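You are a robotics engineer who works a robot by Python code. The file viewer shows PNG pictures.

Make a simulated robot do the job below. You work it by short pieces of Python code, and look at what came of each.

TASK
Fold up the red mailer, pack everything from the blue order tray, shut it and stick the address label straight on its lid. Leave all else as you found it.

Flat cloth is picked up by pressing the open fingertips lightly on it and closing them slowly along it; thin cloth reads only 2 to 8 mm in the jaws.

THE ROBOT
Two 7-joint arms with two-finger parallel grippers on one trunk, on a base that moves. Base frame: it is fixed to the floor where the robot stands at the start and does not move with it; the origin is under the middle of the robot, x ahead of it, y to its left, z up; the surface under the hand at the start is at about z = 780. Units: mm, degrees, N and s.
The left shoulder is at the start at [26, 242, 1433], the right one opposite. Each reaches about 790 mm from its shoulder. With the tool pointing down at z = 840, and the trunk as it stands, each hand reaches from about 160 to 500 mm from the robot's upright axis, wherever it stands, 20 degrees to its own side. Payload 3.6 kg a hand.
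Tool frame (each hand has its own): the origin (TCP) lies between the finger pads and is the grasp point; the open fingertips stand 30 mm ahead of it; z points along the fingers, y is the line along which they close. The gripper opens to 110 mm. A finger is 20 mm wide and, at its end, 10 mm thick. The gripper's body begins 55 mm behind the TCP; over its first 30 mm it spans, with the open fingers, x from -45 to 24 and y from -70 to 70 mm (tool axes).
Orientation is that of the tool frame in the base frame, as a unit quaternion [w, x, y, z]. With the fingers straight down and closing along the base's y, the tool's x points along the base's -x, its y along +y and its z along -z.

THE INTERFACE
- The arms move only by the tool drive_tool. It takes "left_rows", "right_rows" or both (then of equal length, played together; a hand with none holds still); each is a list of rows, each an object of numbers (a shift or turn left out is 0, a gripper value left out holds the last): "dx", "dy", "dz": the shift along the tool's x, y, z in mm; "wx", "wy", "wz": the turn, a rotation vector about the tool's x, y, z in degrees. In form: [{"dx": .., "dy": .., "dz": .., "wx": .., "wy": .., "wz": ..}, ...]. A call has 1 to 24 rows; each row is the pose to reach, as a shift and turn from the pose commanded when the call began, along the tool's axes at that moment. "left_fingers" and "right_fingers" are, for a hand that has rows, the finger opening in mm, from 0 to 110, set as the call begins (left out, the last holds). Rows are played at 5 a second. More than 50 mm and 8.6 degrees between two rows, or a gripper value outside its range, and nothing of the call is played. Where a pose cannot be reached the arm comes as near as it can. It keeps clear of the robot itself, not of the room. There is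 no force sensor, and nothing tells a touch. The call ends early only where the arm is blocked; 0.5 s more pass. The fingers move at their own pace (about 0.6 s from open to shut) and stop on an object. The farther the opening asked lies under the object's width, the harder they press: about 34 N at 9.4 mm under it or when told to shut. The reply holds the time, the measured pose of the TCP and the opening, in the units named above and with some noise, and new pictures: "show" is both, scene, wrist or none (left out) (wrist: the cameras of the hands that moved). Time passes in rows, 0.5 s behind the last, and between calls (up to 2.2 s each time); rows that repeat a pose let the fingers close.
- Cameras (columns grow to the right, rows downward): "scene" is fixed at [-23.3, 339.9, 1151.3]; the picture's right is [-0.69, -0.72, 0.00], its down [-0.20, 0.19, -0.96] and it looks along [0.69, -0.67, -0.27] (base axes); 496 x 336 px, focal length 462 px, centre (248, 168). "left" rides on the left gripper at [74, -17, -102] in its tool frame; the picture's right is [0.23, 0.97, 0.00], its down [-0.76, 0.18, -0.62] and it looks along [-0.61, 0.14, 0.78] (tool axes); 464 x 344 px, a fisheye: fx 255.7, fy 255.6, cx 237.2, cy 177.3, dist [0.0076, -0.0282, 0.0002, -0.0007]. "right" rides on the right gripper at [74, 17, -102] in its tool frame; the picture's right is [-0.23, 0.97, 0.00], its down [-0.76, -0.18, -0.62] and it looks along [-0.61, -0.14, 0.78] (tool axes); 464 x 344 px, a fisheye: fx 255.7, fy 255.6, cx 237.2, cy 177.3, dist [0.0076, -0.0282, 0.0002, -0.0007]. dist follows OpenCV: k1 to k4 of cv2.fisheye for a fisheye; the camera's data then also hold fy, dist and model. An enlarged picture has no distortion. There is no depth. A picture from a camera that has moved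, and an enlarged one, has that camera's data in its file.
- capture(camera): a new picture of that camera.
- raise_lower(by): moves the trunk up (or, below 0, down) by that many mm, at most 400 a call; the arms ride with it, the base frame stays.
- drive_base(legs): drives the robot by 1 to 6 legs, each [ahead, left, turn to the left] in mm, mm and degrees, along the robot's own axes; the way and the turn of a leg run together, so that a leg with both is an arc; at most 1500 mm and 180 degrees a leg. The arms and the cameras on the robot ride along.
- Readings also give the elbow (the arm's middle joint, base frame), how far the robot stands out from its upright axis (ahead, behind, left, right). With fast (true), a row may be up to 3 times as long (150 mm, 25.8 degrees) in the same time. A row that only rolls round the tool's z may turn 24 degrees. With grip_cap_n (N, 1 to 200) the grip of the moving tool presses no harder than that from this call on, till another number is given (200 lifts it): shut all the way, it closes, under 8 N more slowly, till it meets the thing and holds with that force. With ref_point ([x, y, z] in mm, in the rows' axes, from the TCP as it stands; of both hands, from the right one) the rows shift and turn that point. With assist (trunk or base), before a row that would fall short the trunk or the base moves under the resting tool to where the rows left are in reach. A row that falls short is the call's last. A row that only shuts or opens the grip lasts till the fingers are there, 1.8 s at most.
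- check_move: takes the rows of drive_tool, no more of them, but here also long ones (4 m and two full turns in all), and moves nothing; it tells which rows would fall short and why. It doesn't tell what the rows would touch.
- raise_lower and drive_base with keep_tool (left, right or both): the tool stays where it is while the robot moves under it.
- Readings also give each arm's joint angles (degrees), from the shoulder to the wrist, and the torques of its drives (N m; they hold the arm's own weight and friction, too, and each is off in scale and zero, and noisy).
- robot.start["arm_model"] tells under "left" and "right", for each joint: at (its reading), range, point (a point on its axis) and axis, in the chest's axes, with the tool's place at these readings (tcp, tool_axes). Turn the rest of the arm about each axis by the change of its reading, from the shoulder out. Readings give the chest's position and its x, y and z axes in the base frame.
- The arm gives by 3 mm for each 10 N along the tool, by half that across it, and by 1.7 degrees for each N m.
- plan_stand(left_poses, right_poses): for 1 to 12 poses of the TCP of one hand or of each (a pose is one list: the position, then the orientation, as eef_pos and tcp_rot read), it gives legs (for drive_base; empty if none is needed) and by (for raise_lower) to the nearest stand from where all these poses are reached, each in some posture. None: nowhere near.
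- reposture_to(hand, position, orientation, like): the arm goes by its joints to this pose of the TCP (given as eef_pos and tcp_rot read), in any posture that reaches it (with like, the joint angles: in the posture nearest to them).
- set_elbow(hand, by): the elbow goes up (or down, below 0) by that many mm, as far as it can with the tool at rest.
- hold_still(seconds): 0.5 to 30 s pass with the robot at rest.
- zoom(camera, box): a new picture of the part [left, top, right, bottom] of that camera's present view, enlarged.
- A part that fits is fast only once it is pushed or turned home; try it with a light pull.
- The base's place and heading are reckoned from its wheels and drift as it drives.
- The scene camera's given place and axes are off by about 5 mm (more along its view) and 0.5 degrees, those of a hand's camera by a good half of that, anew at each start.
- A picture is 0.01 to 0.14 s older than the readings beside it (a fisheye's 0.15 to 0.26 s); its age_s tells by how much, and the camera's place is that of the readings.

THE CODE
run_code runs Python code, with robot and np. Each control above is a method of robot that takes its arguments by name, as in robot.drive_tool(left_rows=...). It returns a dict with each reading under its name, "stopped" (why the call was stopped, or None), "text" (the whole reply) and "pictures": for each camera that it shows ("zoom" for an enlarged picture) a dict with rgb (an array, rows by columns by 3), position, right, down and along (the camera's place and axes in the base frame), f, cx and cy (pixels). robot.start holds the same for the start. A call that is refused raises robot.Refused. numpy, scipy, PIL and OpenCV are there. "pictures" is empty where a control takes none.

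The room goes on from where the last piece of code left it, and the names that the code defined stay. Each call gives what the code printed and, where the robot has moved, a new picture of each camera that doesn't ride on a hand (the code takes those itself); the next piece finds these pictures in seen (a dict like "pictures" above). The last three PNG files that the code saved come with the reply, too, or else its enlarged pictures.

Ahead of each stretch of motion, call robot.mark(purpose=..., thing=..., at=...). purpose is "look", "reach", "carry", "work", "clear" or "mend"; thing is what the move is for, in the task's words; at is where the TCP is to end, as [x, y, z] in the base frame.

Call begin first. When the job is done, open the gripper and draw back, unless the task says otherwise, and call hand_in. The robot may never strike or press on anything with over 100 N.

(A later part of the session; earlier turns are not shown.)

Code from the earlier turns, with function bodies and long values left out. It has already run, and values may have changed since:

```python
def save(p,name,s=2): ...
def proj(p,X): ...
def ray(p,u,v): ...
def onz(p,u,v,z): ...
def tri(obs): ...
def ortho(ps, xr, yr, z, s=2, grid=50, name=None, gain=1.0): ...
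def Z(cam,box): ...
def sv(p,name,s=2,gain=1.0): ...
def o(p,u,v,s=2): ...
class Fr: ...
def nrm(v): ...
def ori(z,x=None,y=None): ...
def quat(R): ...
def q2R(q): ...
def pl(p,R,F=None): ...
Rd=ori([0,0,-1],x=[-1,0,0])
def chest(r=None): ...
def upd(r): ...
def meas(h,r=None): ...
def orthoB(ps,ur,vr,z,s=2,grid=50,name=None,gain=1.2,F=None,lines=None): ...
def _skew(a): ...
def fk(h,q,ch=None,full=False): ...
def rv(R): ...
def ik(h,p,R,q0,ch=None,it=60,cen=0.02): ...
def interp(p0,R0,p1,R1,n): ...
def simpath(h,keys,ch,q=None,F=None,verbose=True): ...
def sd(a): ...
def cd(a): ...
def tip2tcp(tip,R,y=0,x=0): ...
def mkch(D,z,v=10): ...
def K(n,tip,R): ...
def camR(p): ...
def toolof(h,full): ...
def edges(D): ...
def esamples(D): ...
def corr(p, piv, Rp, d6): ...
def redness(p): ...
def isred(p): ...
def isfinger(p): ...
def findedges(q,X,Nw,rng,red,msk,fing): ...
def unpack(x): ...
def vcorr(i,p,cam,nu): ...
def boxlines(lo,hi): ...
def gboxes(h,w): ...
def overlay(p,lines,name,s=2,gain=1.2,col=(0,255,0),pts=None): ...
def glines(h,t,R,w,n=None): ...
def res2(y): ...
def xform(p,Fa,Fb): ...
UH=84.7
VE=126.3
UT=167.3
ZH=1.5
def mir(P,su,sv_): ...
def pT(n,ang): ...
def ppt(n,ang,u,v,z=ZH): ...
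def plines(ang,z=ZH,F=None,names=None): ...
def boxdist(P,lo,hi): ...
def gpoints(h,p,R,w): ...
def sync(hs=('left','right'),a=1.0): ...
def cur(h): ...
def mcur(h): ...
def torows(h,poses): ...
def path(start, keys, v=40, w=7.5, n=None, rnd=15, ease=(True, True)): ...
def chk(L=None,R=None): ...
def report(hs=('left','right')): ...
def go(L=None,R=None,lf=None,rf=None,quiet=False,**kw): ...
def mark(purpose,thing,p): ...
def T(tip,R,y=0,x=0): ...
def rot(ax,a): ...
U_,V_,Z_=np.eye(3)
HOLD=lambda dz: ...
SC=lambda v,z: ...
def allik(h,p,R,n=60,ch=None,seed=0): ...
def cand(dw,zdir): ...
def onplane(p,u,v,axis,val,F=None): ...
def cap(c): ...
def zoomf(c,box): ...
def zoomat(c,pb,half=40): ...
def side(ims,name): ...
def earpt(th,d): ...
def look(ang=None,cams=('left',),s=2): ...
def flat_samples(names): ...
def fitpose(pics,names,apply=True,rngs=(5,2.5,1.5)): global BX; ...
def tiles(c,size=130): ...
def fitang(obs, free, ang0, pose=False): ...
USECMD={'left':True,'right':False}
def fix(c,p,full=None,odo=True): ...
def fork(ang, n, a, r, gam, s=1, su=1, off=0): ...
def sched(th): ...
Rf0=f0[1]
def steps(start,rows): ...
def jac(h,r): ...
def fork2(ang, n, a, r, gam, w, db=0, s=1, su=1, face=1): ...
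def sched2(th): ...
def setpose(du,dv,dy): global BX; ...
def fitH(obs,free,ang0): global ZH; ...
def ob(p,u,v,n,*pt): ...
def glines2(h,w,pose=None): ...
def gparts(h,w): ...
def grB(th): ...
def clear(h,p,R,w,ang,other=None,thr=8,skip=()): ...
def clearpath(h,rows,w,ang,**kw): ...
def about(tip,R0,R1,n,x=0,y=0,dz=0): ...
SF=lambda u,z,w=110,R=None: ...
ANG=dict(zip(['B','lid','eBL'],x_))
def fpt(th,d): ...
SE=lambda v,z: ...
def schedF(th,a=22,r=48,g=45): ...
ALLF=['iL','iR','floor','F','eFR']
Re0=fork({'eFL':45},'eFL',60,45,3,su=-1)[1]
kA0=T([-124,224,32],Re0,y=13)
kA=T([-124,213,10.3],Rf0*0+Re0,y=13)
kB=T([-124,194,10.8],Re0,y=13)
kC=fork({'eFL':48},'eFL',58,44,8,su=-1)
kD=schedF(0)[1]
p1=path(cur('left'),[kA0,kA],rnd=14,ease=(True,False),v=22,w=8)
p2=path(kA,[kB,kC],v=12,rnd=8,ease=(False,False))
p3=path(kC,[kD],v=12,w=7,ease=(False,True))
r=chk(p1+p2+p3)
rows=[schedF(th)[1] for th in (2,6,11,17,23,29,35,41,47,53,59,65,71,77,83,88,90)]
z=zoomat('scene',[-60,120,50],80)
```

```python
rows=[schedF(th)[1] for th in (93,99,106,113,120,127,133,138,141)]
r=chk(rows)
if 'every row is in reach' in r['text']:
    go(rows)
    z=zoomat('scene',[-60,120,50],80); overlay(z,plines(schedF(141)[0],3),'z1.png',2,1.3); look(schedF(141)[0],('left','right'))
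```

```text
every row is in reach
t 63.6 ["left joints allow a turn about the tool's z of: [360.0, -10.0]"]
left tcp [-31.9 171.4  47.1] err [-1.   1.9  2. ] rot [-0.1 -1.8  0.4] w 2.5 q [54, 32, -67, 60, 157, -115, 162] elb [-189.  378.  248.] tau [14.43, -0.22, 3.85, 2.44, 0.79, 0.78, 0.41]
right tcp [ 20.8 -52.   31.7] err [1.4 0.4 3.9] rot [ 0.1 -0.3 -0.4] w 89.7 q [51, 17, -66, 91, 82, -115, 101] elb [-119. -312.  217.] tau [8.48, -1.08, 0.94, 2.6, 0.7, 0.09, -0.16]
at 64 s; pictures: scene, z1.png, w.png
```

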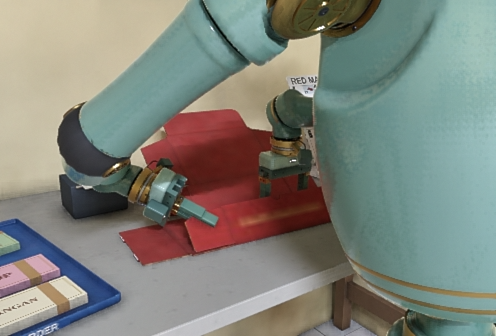

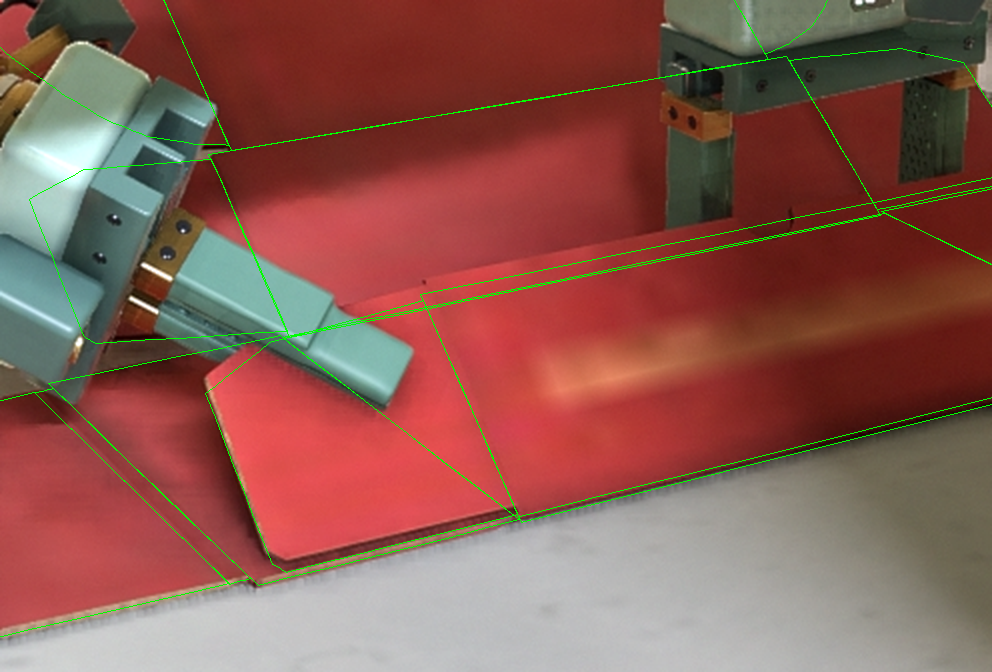

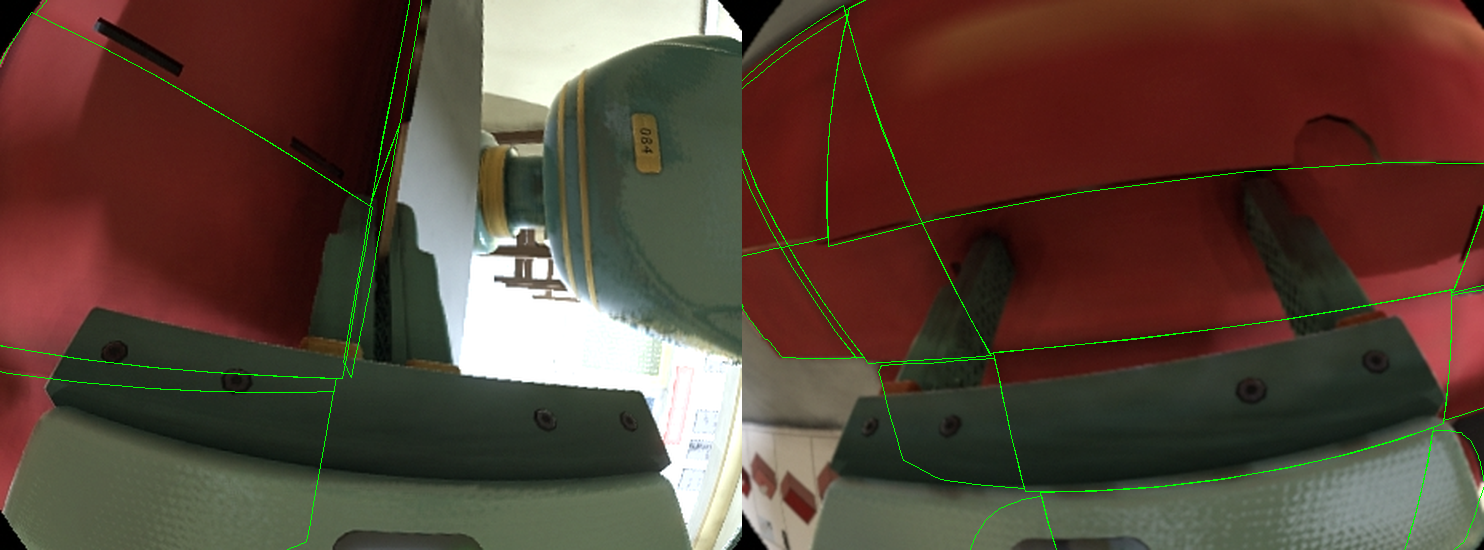

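```python
go([schedF(th)[1] for th in (138,132,124,116,108,100,92,85,81,80)])
go([schedF(80)[1]]*2,lf=100)
USECMD['left']=True
z=zoomat('scene',[-60,120,50],80); overlay(z,plines(schedF(80)[0],3),'z1.png',2,1.3); look(schedF(80)[0],('left','right'))
```

```text
t 66.1 ["left joints allow a turn about the tool's z of: [300.0, -40.0]"]
left tcp [-95.6 169.8  68.2] err [ 1.1  0.3 -1.5] rot [ 0.1 -0.1 -0.3] w 1.8 q [18, 57, -42, 118, 100, -60, 129] elb [-348.  475.  250.] tau [7.94, 5.66, 5.62, 6.03, 1.01, 1.12, -0.01]
right tcp [ 19.2 -52.1  32.4] err [-0.2  0.3  4.6] rot [-0.1 -0.1  0.4] w 89.8 q [51, 17, -67, 91, 83, -116, 100] elb [-118. -309.  217.] tau [9.36, -0.28, 2.32, 2.33, 0.03, 0.37, 0.25]
t 67.3 ["left joints allow a turn about the tool's z of: [300.0, -40.0]"]
left tcp [-96.3 169.2  70.1] err [ 0.4 -0.3  0.4] rot [-0.4 -0.  -0.2] w 100.1 q [18, 57, -42, 118, 100, -60, 128] elb [-349.  477.  251.] tau [7.98, 6.04, 4.63, 4.31, 0.41, 0.49, -0.01]
right tcp [ 19.2 -52.1  32.4] err [-0.2  0.3  4.6] rot [-0.  -0.2  0.4] w 89.8 q [51, 17, -67, 91, 83, -116, 100] elb [-118. -309.  217.] tau [9.27, -0.16, 2.22, 2.54, 0.12, 0.42, 0.24]
at 67 s; pictures: scene, z1.png, w.png
```

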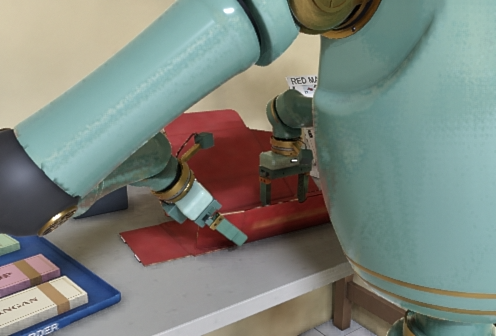

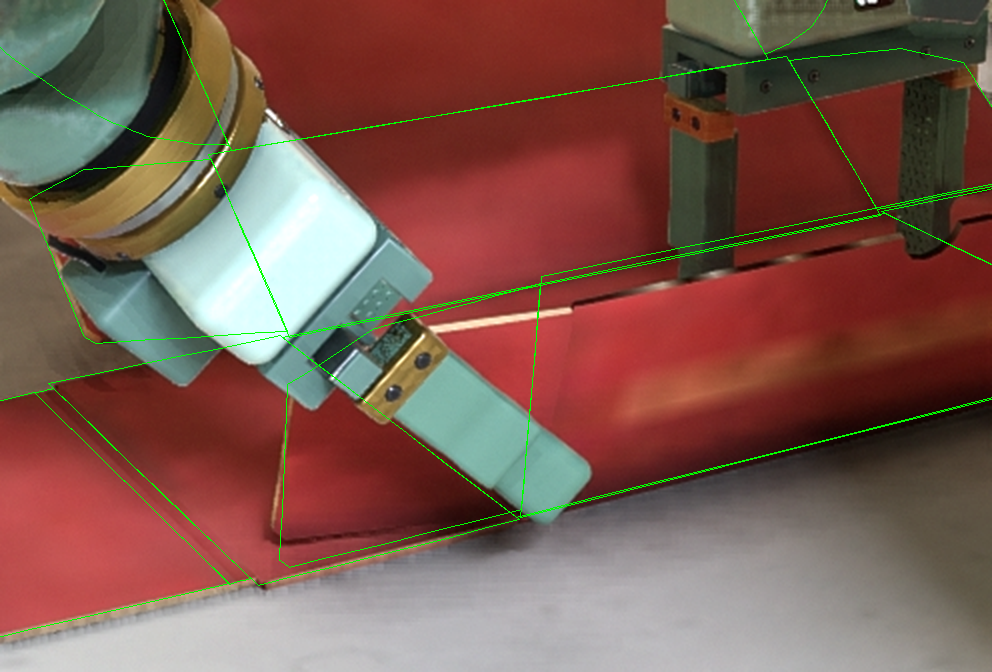

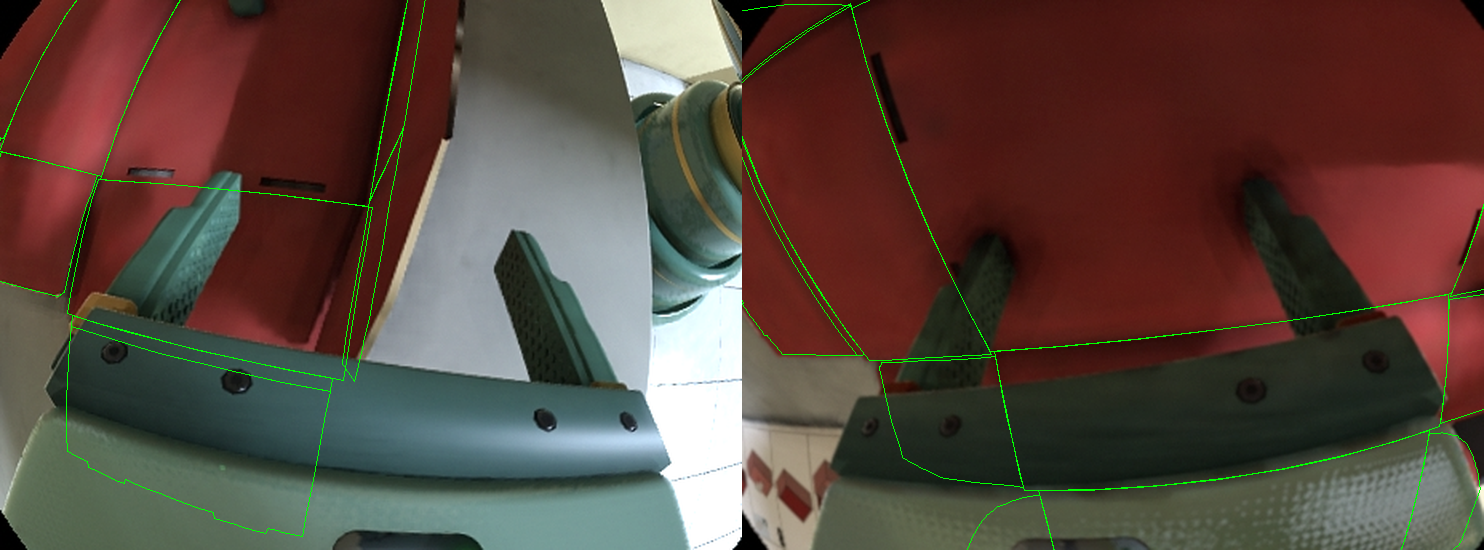

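```python
x_=fitang([ob(z,573,303,'F',-UT,VE,3),ob(z,271,531,'eFL',-91.5,205.4,0),ob(z,263,586,'oL',-86.7,213.2,0),ob(z,570,309,'eFL',-165,VE,3)],['F','eFL'],{'F':65,'eFL':12})
ANG.update(F=x_[0],eFL=x_[1])
z2=zoomat('scene',[100,60,100],120); overlay(z2,plines(ANG,3),'z1.png',2,1.3)
overlay(cap('left'),plines(ANG,3),'z2.png',2,1.3)
print(ANG)
```

```text
{'F': 69.0, 'eFL': 10.8} res [1.5 0.6 2.8 1. ]
{'B': np.float64(35.667276838652406), 'lid': np.float64(-0.3776240508111654), 'eBL': np.float64(13.364491002141754), 'F': np.float64(69.03745270042099), 'eFL': np.float64(10.773549917419306)}
at 67 s; pictures: z1.png, z2.png
```

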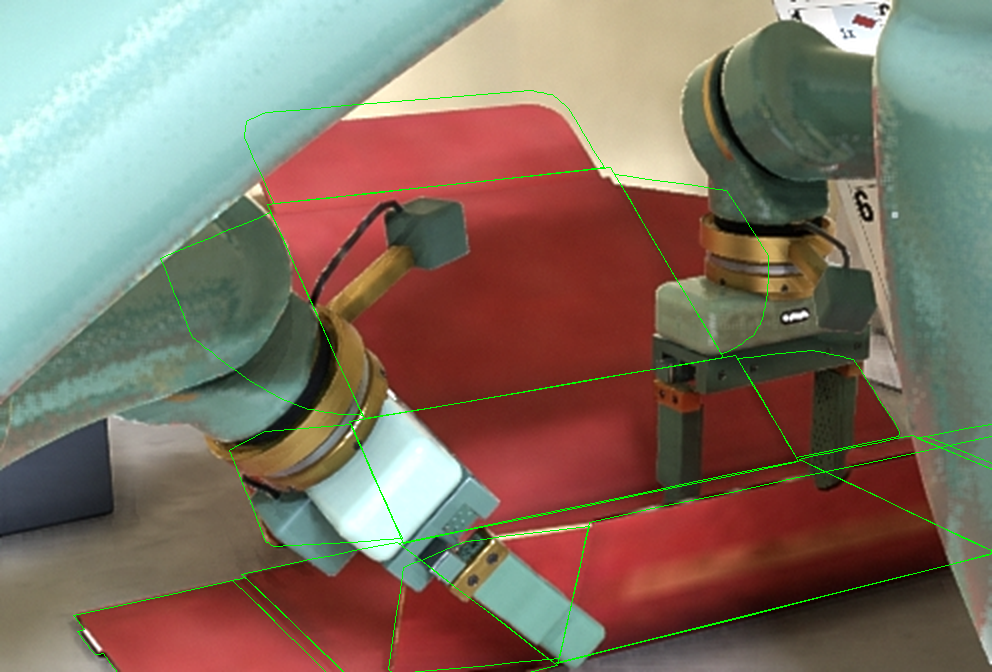

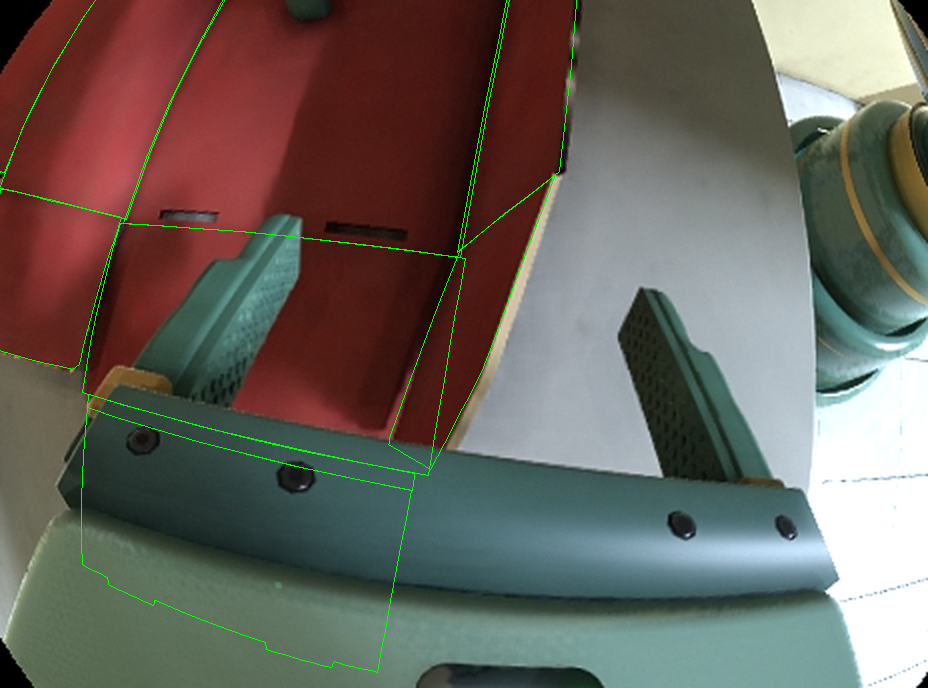

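```python
ANG.update(F=68,B=34)
R0v=ori([0,0,-1],x=[0,-1,0])
def pushF(th,r=68,v=110,gap=0):
    R=rot(V_,-np.interp(th,[68,100],[10,0]))@R0v
    return T(ppt('F',{'F':th},-UH-r,v,0.1-gap),R,y=-10)
print(pushF(68)[1][:,2])
hold=('right',*mcur('right'),90)
p,R=cur('left'); k1=(p-R[:,2]*52,R); k2=(pushF(68,gap=9)[0]+np.array([-4,12,52]),pushF(68)[1]); k3=pushF(68,gap=7)
pa=path(cur('left'),[k1],v=30,ease=(True,False)); pb=path(k1,[k2,k3],rnd=16,v=28,ease=(False,False))
clearpath('left',pa,100,ANG,other=hold,thr=6); print('--'); clearpath('left',pb,0,ANG,other=hold,thr=6); print('--')
for th in (70,90,120,150,165,177):
    a=dict(ANG,F=th,eFL=min(11,max(0,178-th))); print(th,pushF(th)[0].round(),clear('left',*pushF(th),0,a,other=hold,thr=8),clear('right',*hold[1:],a,skip=('table','floor'),thr=12))
chk(pa+pb+[pushF(th) for th in range(70,178,12)])
```

```text
[ 0.2  0.  -1. ]
--
0 [-109.  193.  111.] {('f+', 'eFL'): 4.9, ('f-', 'eFL'): 5.0}
7 [-133.  110.   89.] {('f-', 'F'): 3.7}
--
70 [-124.  110.   93.] {('f+', 'F'): 7.2, ('f-', 'F'): -2.8, ('f-', 'eFL'): 4.8} {}
90 [-98. 110.  99.] {('f-', 'F'): 0.0, ('f-', 'eFL'): 5.0} {}
120 [-62. 110.  91.] {('f-', 'F'): 1.0, ('f-', 'eFL'): 5.0} {}
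150 [-37. 110.  67.] {('f+', 'F'): 4.9, ('f-', 'F'): 1.4, ('f+', 'eFL'): 7.5, ('f-', 'eFL'): 5.0} {}
165 [-29. 110.  50.] {('f+', 'F'): 2.5, ('f-', 'F'): 0.7, ('f+', 'eFL'): 6.0, ('f-', 'eFL'): 5.0, ('cam', 'other body'): 11.1} {('f+', 'F'): 8.1}
177 [-27. 110.  36.] {('f+', 'floor'): 3.5, ('f-', 'floor'): 3.5, ('f+', 'F'): 0.5, ('f-', 'F'): 0.1, ('f+', 'eFL'): 5.1, ('f-', 'eFL'): 5.0, ('f+', 'table'): 6.5, ('f-', 'table'): 6.5, ('cam', 'other body'): 5.8} {('f+', 'F'): 6.1}
left hand would fall short: row 7, 8, 9, 10, 11, 12, 13, 14, 15, 16, 17, 18, 19, 20 (row 7: joint 7 at its end (1 is at the shoulder); short by 16.0 mm and 7.0 degrees; the last pose is in reach with the trunk moved by -50.0 mm; with assist the robot looks for a place from which the rows are in reach)
at 67 s; pictures: scene
```

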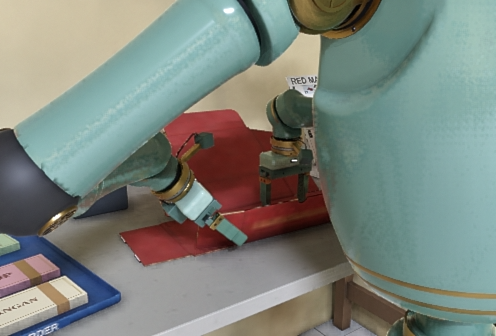

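```python
def pushF(th,r=68,v=104,gap=0):
    R=rot(V_,-np.interp(th,[68,100],[12,0]))@Rd
    return T(ppt('F',{'F':th},-UH-r,v,0.1-gap),R,x=-10)
p,R=cur('left'); k1=(p-R[:,2]*55,R); k2=(pushF(68,gap=10)[0]+np.array([-4,15,48]),pushF(68)[1]); k3=pushF(68,gap=8)
pa=path(cur('left'),[k1],v=30,ease=(True,False)); pb=path(k1,[k2,k3],rnd=16,v=28,w=8.3,ease=(False,False))
clearpath('left',pa,100,ANG,other=hold,thr=6); print('--',len(pa),len(pb)); clearpath('left',pb,0,ANG,other=hold,thr=6); print('--')
for th in (70,90,120,150,165,177):
    a=dict(ANG,F=th,eFL=min(11,max(0,178-th))); print(th,pushF(th)[0].round(),clear('left',*pushF(th),0,a,other=hold,thr=8))
chk(pa+pb+[pushF(th) for th in range(70,178,12)])
```

```text
-- 3 14
13 [-135.  104.   88.] {('f+', 'F'): 5.2, ('f-', 'F'): 5.2}
--
70 [-125.  104.   92.] {('f+', 'F'): -2.3, ('f-', 'F'): -2.3}
90 [-98. 104.  99.] {('f+', 'F'): 0.1, ('f-', 'F'): 0.1}
120 [-62. 104.  91.] {('f+', 'F'): 1.0, ('f-', 'F'): 1.0}
150 [-37. 104.  67.] {('f+', 'F'): 1.4, ('f-', 'F'): 1.4}
165 [-29. 104.  50.] {('f+', 'F'): 0.7, ('f-', 'F'): 0.7}
177 [-27. 104.  36.] {('f+', 'floor'): 3.5, ('f-', 'floor'): 3.5, ('f+', 'F'): 0.1, ('f-', 'F'): 0.1, ('f+', 'table'): 6.5, ('f-', 'table'): 6.5}
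every row is in reach
at 67 s; pictures: scene
```

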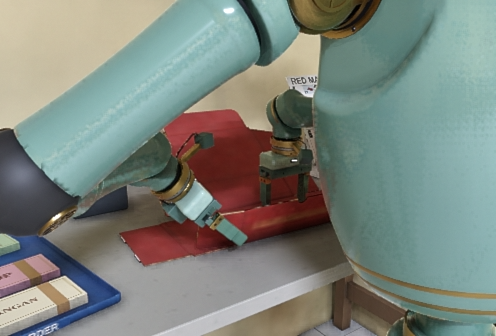

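```python
mark('work','red mailer',pushF(177)[0])
def give(h):
    return np.linalg.norm(mcur(h)[0]-cur(h)[0])
ok=go(pa,quiet=True)
ok=ok and go(pb+[pushF(th) for th in (72,82,95,110,125,138,148,152)],lf=0,grip_cap_n=20)
print(give('left'))
if ok and give('left')<4.5:
    ok=go([pushF(158),pushF(164)]); print(give('left'))
USECMD['left']=False
z=zoomat('scene',[-50,120,30],70); overlay(z,plines(dict(ANG,F=164),3),'z1.png',2,1.3); look(dict(ANG,F=164),('left','right'))
```

```text
t 73.2 ["left joints allow a turn about the tool's z of: [280.0, -60.0]"]
left tcp [-36.7 102.5  69.4] err [-1.4 -1.5  4.7] rot [-0.   0.3 -0.3] w 0.0 q [52, 26, -68, 106, 94, -123, 106] elb [-180.  353.  229.] tau [10.0, -0.43, 3.61, 0.93, -1.01, 0.18, -0.08]
right tcp [ 19.2 -51.7  32.4] err [-0.2  0.7  4.6] rot [ 0.1 -0.5  0. ] w 89.7 q [51, 17, -67, 91, 82, -115, 100] elb [-117. -308.  216.] tau [8.86, -0.44, 1.39, 2.99, 0.58, 0.03, 0.14]
5.164746780983069
at 74 s; pictures: scene, z1.png, w.png
```

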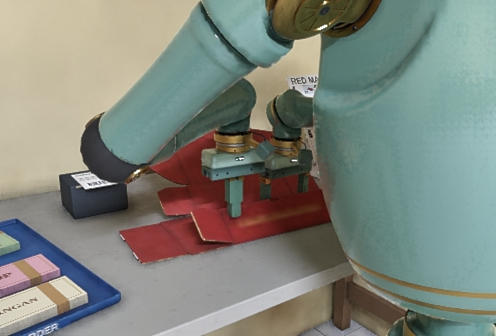

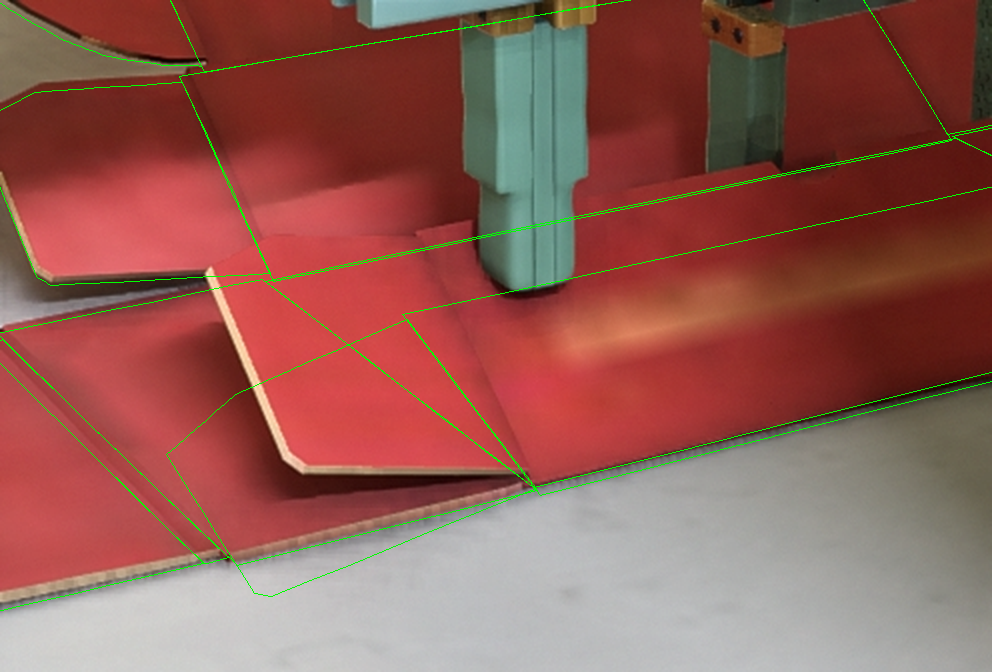

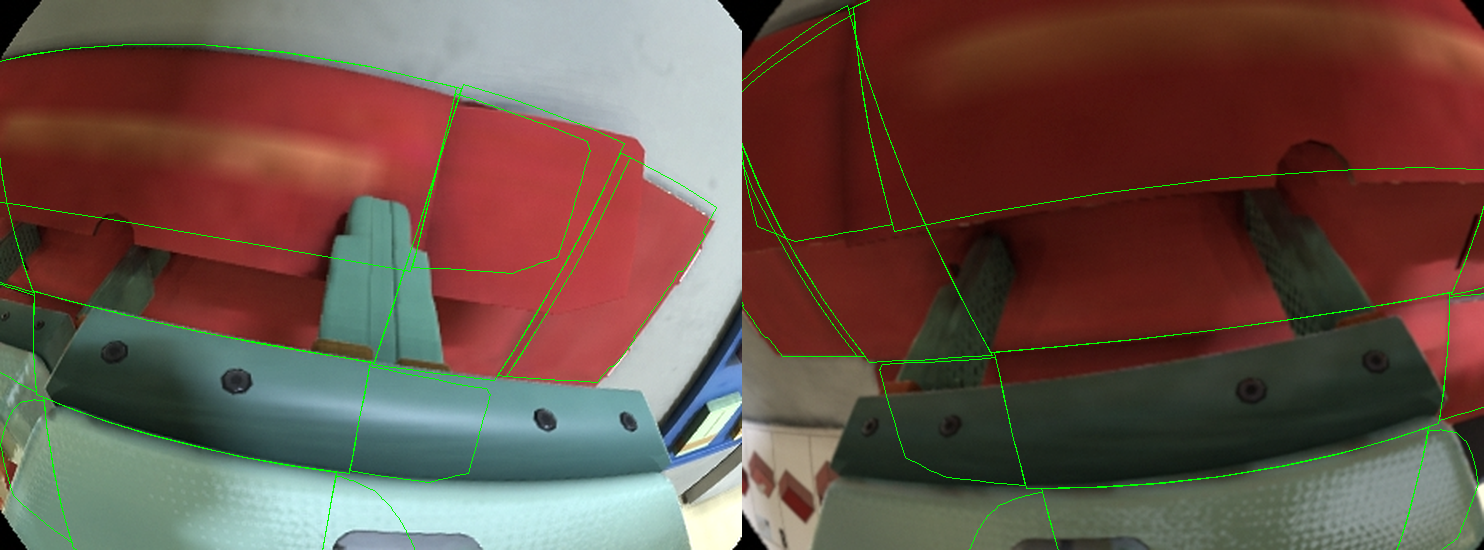

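```python
zw=cap('left'); zr_=cap('right')
zs_=zoomat('scene',[-50,150,30],40); overlay(zs_,[],'z1.png',2,1.4)
x_=fitang([ob(z,417,232,'F',-UT,VE,0),ob(z,212,268,'eFL',-149.2,205.4,0),ob(z,289,453,'eFL',-91.5,205.4,0),ob(z,264,235,'eFL',-161.4,180,0),ob(z,228,552,'oL',-86.7,213.2,3),(zw,645/1.6,150/1.6,'eFL',(-91.5,205.4,0)),(zw,626/1.6,296/1.6,'eFL',(-149.2,205.4,0))],['F','eFL'],{'F':145,'eFL':-10})
overlay(zoomat('right',[-30,-120,30],90),plines(dict(ANG,F=x_[0],eFL=x_[1]),0),'z2.png',2,2)
```

```text
{'F': 148.3, 'eFL': -22.6} res [4.3 3.  3.5 5.1 4.1 4.  5.1]
at 74 s; pictures: z1.png, z2.png
```

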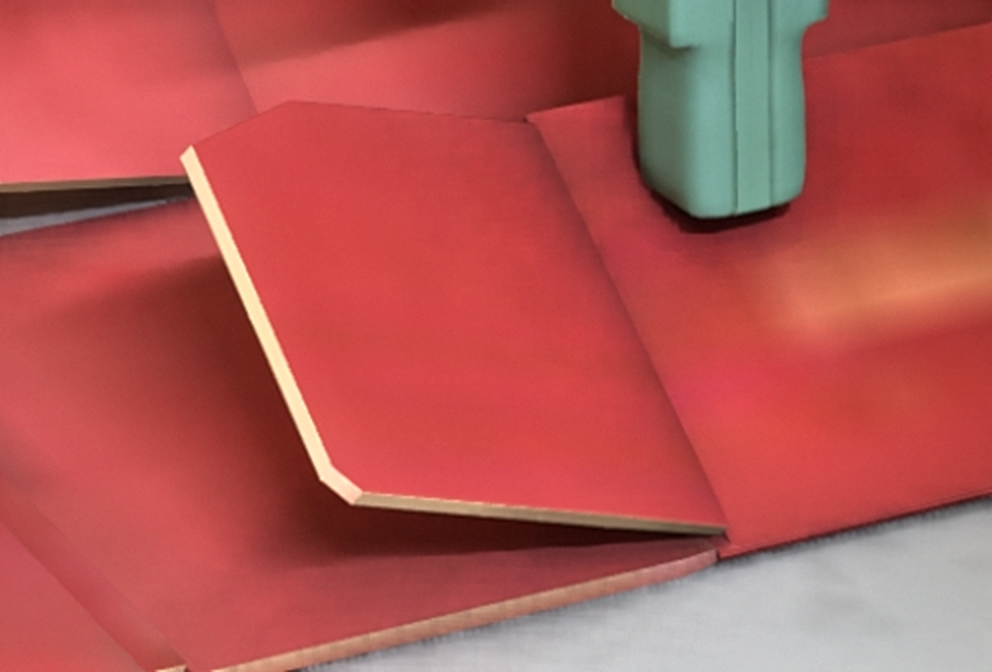

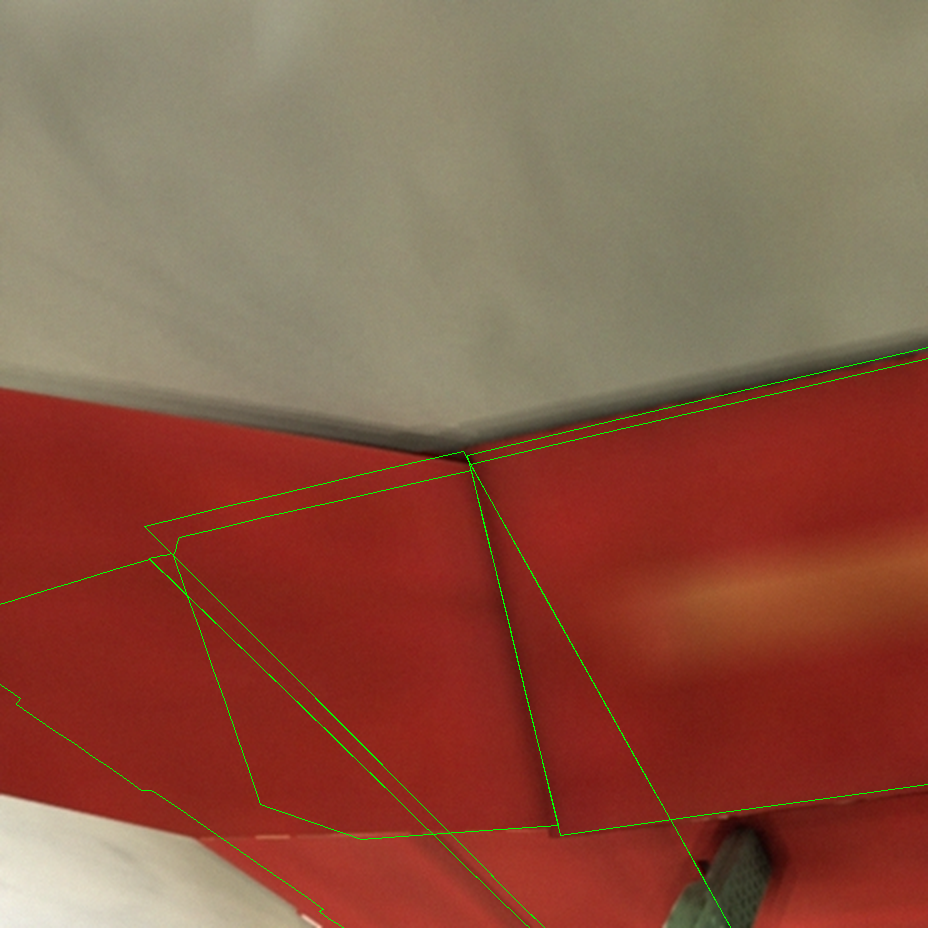

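```python
go([pushF(157),pushF(161)]); print(give('left'))
z=zoomat('scene',[-50,150,30],45); overlay(z,plines(dict(ANG,F=156,eFL=-30),0),'z1.png',2,1.4); look(dict(ANG,F=156,eFL=-30,eFR=-30),('left','right'))
```

```text
t 74.7 ["left joints allow a turn about the tool's z of: [270.0, -60.0]"]
left tcp [-31.2 103.4  62. ] err [-0.3 -0.6  7. ] rot [ 0.  -0.1 -0.2] w 0.0 q [52, 26, -68, 105, 92, -121, 104] elb [-182.  350.  227.] tau [8.52, -0.04, 2.59, 0.61, -0.67, 0.28, -0.09]
right tcp [ 19.1 -51.7  32.4] err [-0.3  0.7  4.6] rot [-0.  -0.4  0. ] w 89.7 q [51, 17, -67, 91, 82, -115, 100] elb [-117. -308.  216.] tau [8.92, 0.25, 1.57, 3.17, 0.65, 0.08, 0.07]
7.066541083184758
at 75 s; pictures: scene, z1.png, w.png
```

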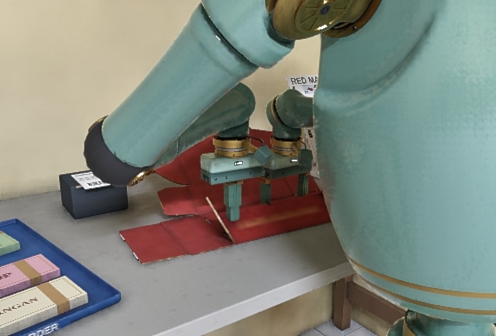

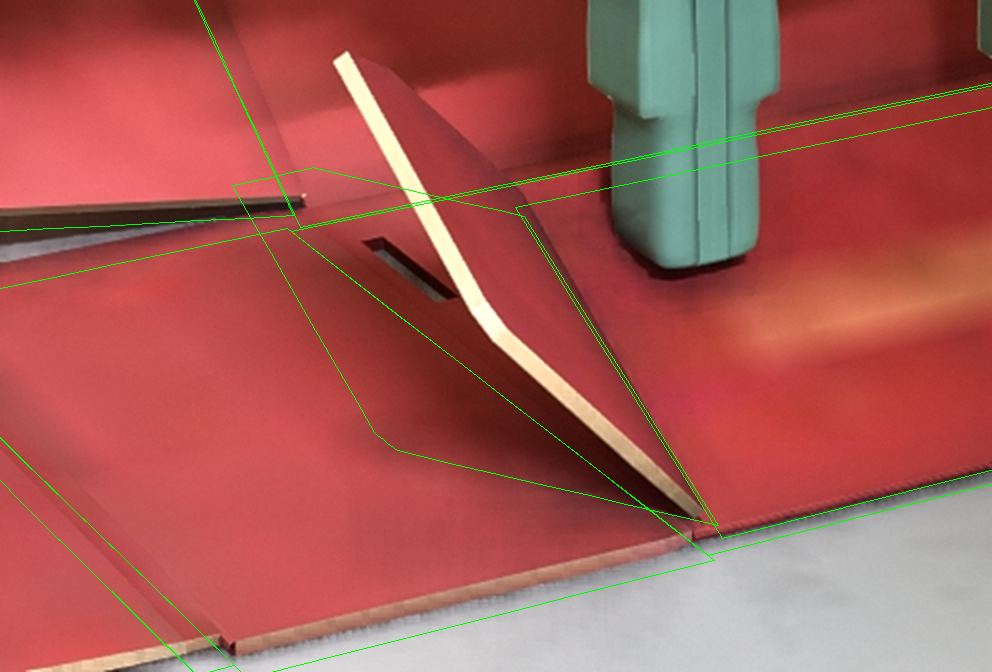

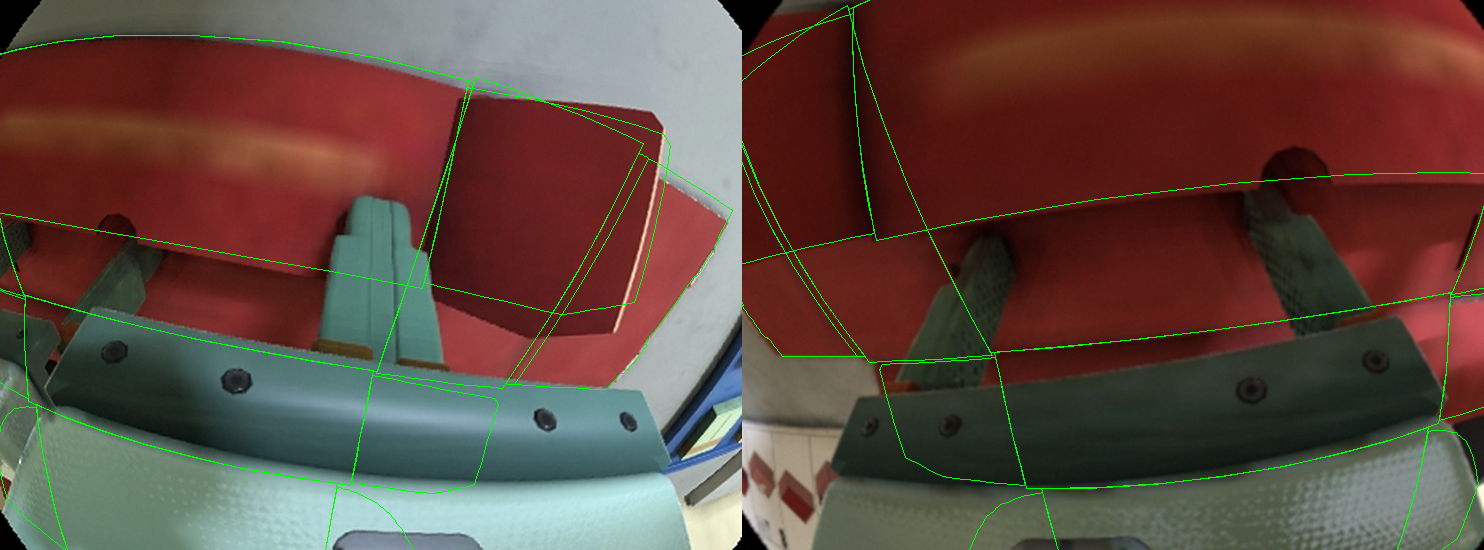

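```python
go([pushF(th) for th in (156,146,133,118,103,90,79)]+[pushF(72,gap=3),pushF(68,gap=8)])
USECMD['left']=True
z=zoomat('scene',[-70,120,40],70); overlay(z,plines(dict(ANG,F=78,eFL=0),0),'z1.png',2,1.4); look(dict(ANG,F=78,eFL=0),('left','right'))
```

```text
t 77.5 ["left joints allow a turn about the tool's z of: [310.0, -80.0]"]
left tcp [-133.9  103.2   87.4] err [ 1.  -0.8 -0.9] rot [ 0.1  0.1 -0.2] w 0.0 q [46, 34, -77, 134, 82, -130, 129] elb [-218.  384.  223.] tau [9.86, -0.22, 3.69, 3.86, -0.14, -0.16, -0.01]
right tcp [ 19.3 -51.7  32.4] err [-0.1  0.7  4.6] rot [-0.1 -0.1  0.1] w 89.7 q [51, 17, -67, 91, 83, -115, 100] elb [-117. -308.  216.] tau [9.6, -0.18, 1.95, 2.5, 0.13, 0.0, 0.08]
at 78 s; pictures: scene, z1.png, w.png
```

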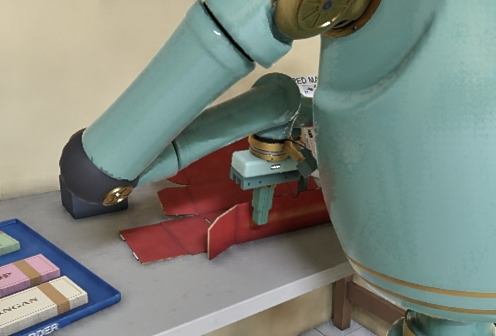

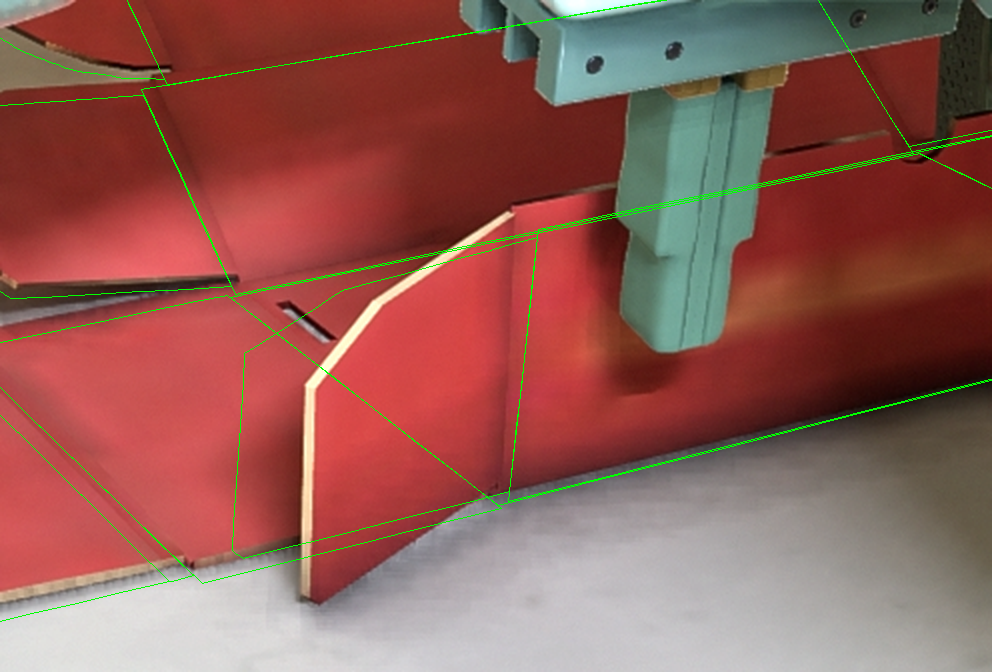

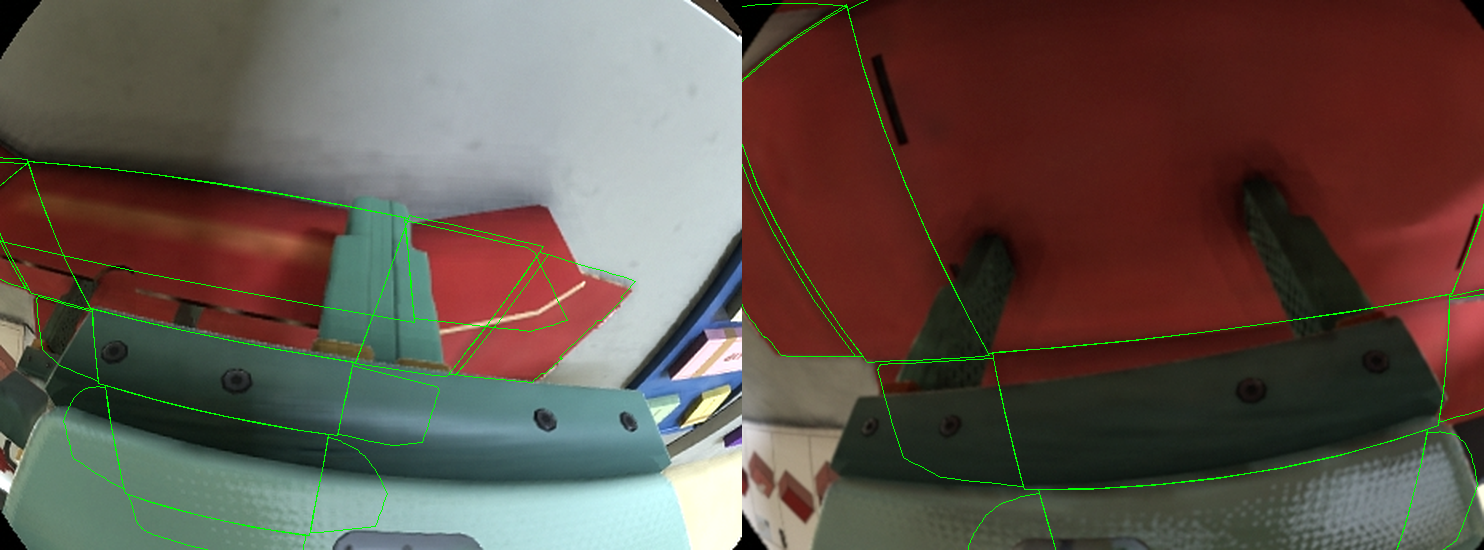

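```python
zw=cap('left')
x_=fitang([ob(z,513,206,'F',-UT,VE,0),ob(z,315,388,'eFL',-149.2,205.4,0),ob(z,310,596,'eFL',-91.5,205.4,0),ob(z,381,305,'eFL',-161.4,180,0),ob(z,196,561,'oL',-86.7,213.2,3),ob(z,277,305,'floor',61.8,124.1,3),ob(z,888,132,'F',-UT,11,0),(zw,584/1.6,282/1.6,'eFL',(-149.2,205.4,0)),(zw,632/1.6,290/1.6,'iL',(-78.4,299.6,3))],['F','eFL'],{'F':85,'eFL':-30},pose=True)
ALLF=['iL','iR','floor']
setpose(*x_[-3:]); ANG.update(F=x_[0],eFL=x_[1],eFR=x_[1])
fitpose(tiles('left'),ALLF,False); fitpose(tiles('scene'),ALLF,False); fitpose(tiles('right'),ALLF,False)
overlay(z,plines(ANG,0),'z1.png',2,1.4); look(ANG,('left','right'))
```

```text
{'F': 84.5, 'eFL': -26.3, 'du': 1.5, 'dv': -0.8, 'dyaw': -1.0} res [0.8 0.2 0.9 0.4 1.5 0.3 0.8 1.2 1.1]
n [10, 1, 20] med 0.17 shift [3.1 4.2] dyaw 0.43
n [12, 29, 11, 13, 1] med 0.28 shift [-4.   1.4] dyaw -1.6
n [12, 18, 6, 1, 8, 10] med 0.33 shift [-2.4  1.7] dyaw 0.89
at 78 s; pictures: z1.png, w.png
```

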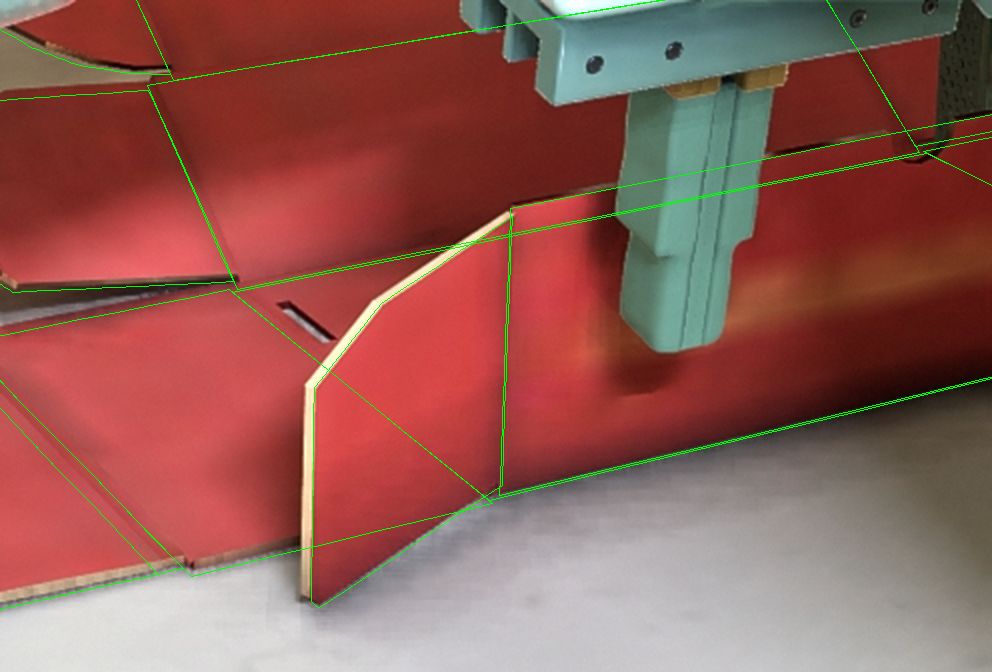

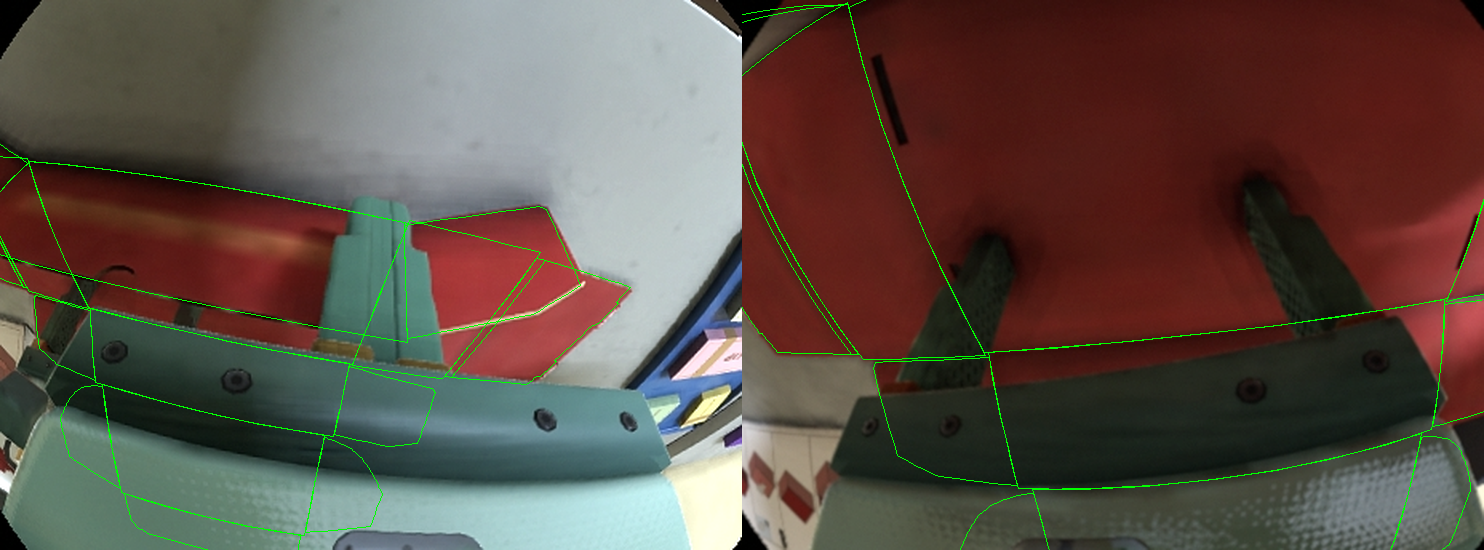

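```python
def sweep(n,ang,be,a=58,ztip=22,R=None,su=-1,s=1,gap=0):
    R=Rd if R is None else R
    an=dict(ang); an[n]=be; Rp,tp=pT(n,an); nn=Rp@Z_   # inside normal
    best=None
    # finger outline points (tool frame), closed
    G=np.array([(x*xx,y*yy,z) for x in (1,-1) for y in (1,-1) for (xx,yy,z) in ((10,7,29),(7,10,29),(10,12,0),(7,15,0),(10,12,-28),(7,15,-28))],float)
    c=Rp@np.array([su*(UH+ztip),s*(VE+a),ZH])+tp; c[2]=ztip
    p=c-R@np.array([0,0,30.]); o_=Rp@np.array([su*UH,s*VE,0.1])+tp
    d=((G@R.T+p-o_)@nn).max()+gap
    h=nrm([nn[0],nn[1],0]); p=p-h*d/(h@nn)
    return (p,R)
hold=('right',*mcur('right'),90)
A85=dict(ANG,F=86)
bes=[-22,-10,5,20,36,52,68,84,100,116,132,147,160,169,173]
k1=sweep('eFL',A85,-26,gap=6)
p1=path(cur('left'),[k1],v=25,ease=(True,False)); rows=p1+[sweep('eFL',A85,b) for b in bes]
clearpath('left',p1,0,ANG,thr=3)
for b,ps in zip(bes,rows[len(p1):]): print(b,ps[0].round(),clear('left',*ps,0,dict(A85,eFL=b),other=hold,thr=6))
print(steps(cur('left'),rows)); chk(rows)
```

```text
-22 [-125.  173.   52.] {('f+', 'eFL'): -0.4, ('f-', 'eFL'): 4.7}
-10 [-113.  180.   52.] {('f+', 'eFL'): 0.3, ('f-', 'eFL'): 2.3}
5 [-97. 186.  52.] {('f+', 'eFL'): 1.3, ('f-', 'eFL'): -0.2}
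20 [-84. 187.  52.] {('f+', 'eFL'): 4.5, ('f-', 'eFL'): -0.7}
36 [-68. 185.  52.] {('f-', 'eFL'): -1.6}
52 [-53. 178.  52.] {('f-', 'eFL'): -1.3}
68 [-40. 166.  52.] {('f-', 'eFL'): -0.8}
84 [-31. 150.  52.] {('f-', 'eFL'): -0.3}
100 [-26. 133.  52.] {('f-', 'eFL'): -0.4}
116 [-27. 116.  52.] {('f-', 'eFL'): -0.6}
132 [-33.  99.  52.] {('f-', 'eFL'): -0.7}
147 [-42.  86.  52.] {('f+', 'eFL'): 5.0, ('f-', 'eFL'): -1.5}
160 [-54.  76.  52.] {('f+', 'eFL'): 2.3, ('f-', 'eFL'): 0.2}
169 [-63.  72.  52.] {('f+', 'eFL'): 1.6, ('f-', 'eFL'): -0.7}
173 [-67.  70.  52.] {('f+', 'eFL'): 1.0, ('f-', 'eFL'): -0.4}
(np.float64(24.389886216332187), np.float64(3.9472850533841393))
every row is in reach
at 78 s; pictures: scene
```

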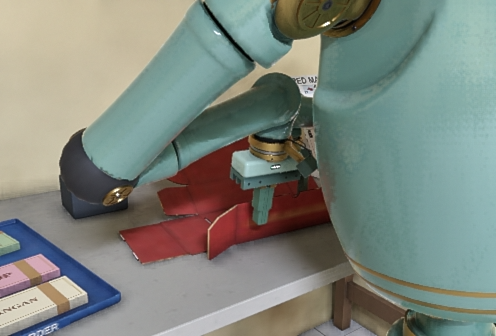

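```python
mark('work','red mailer',rows[-1][0])
ok=go(rows[:-3]); print(give('left'))
if ok and give('left')<3.5: go(rows[-3:]); print(give('left'))
USECMD['left']=False
z=zoomat('scene',[-70,100,40],70); overlay(z,plines(dict(A85,eFL=173),0),'z1.png',2,1.4); look(dict(A85,eFL=173),('left','right'))
```

```text
t 81.2 ["left joints allow a turn about the tool's z of: [270.0, -60.0]"]
left tcp [-41.9  86.   52.5] err [0.4 0.2 0.5] rot [-0.   0.1 -0.1] w 0.0 q [53, 24, -72, 104, 91, -118, 106] elb [-185.  338.  231.] tau [12.34, -0.76, 4.87, 4.14, 0.08, 0.14, -0.06]
right tcp [ 18.9 -50.6  32.4] err [0.1 0.7 4.6] rot [-0.1 -0.1  0.1] w 89.8 q [51, 17, -67, 91, 83, -115, 100] elb [-114. -309.  216.] tau [8.72, 0.35, 1.99, 2.72, 0.17, 0.22, -0.06]
0.6749928708548377
t 82.1 ["left joints allow a turn about the tool's z of: [280.0, -60.0]"]
left tcp [-67.   70.6  53.5] err [-0.   0.4  1.5] rot [ 0.  -0.1 -0.1] w 0.0 q [53, 24, -75, 108, 91, -120, 111] elb [-185.  333.  226.] tau [10.57, -1.51, 3.82, 5.04, 0.73, 0.43, 0.02]
right tcp [ 18.9 -50.6  32.4] err [0.1 0.7 4.6] rot [-0.1 -0.1  0.1] w 89.8 q [51, 17, -67, 91, 83, -115, 100] elb [-114. -309.  216.] tau [9.54, 0.24, 1.88, 2.58, 0.13, 0.1, 0.03]
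1.545830353196735
at 82 s; pictures: scene, z1.png, w.png
```

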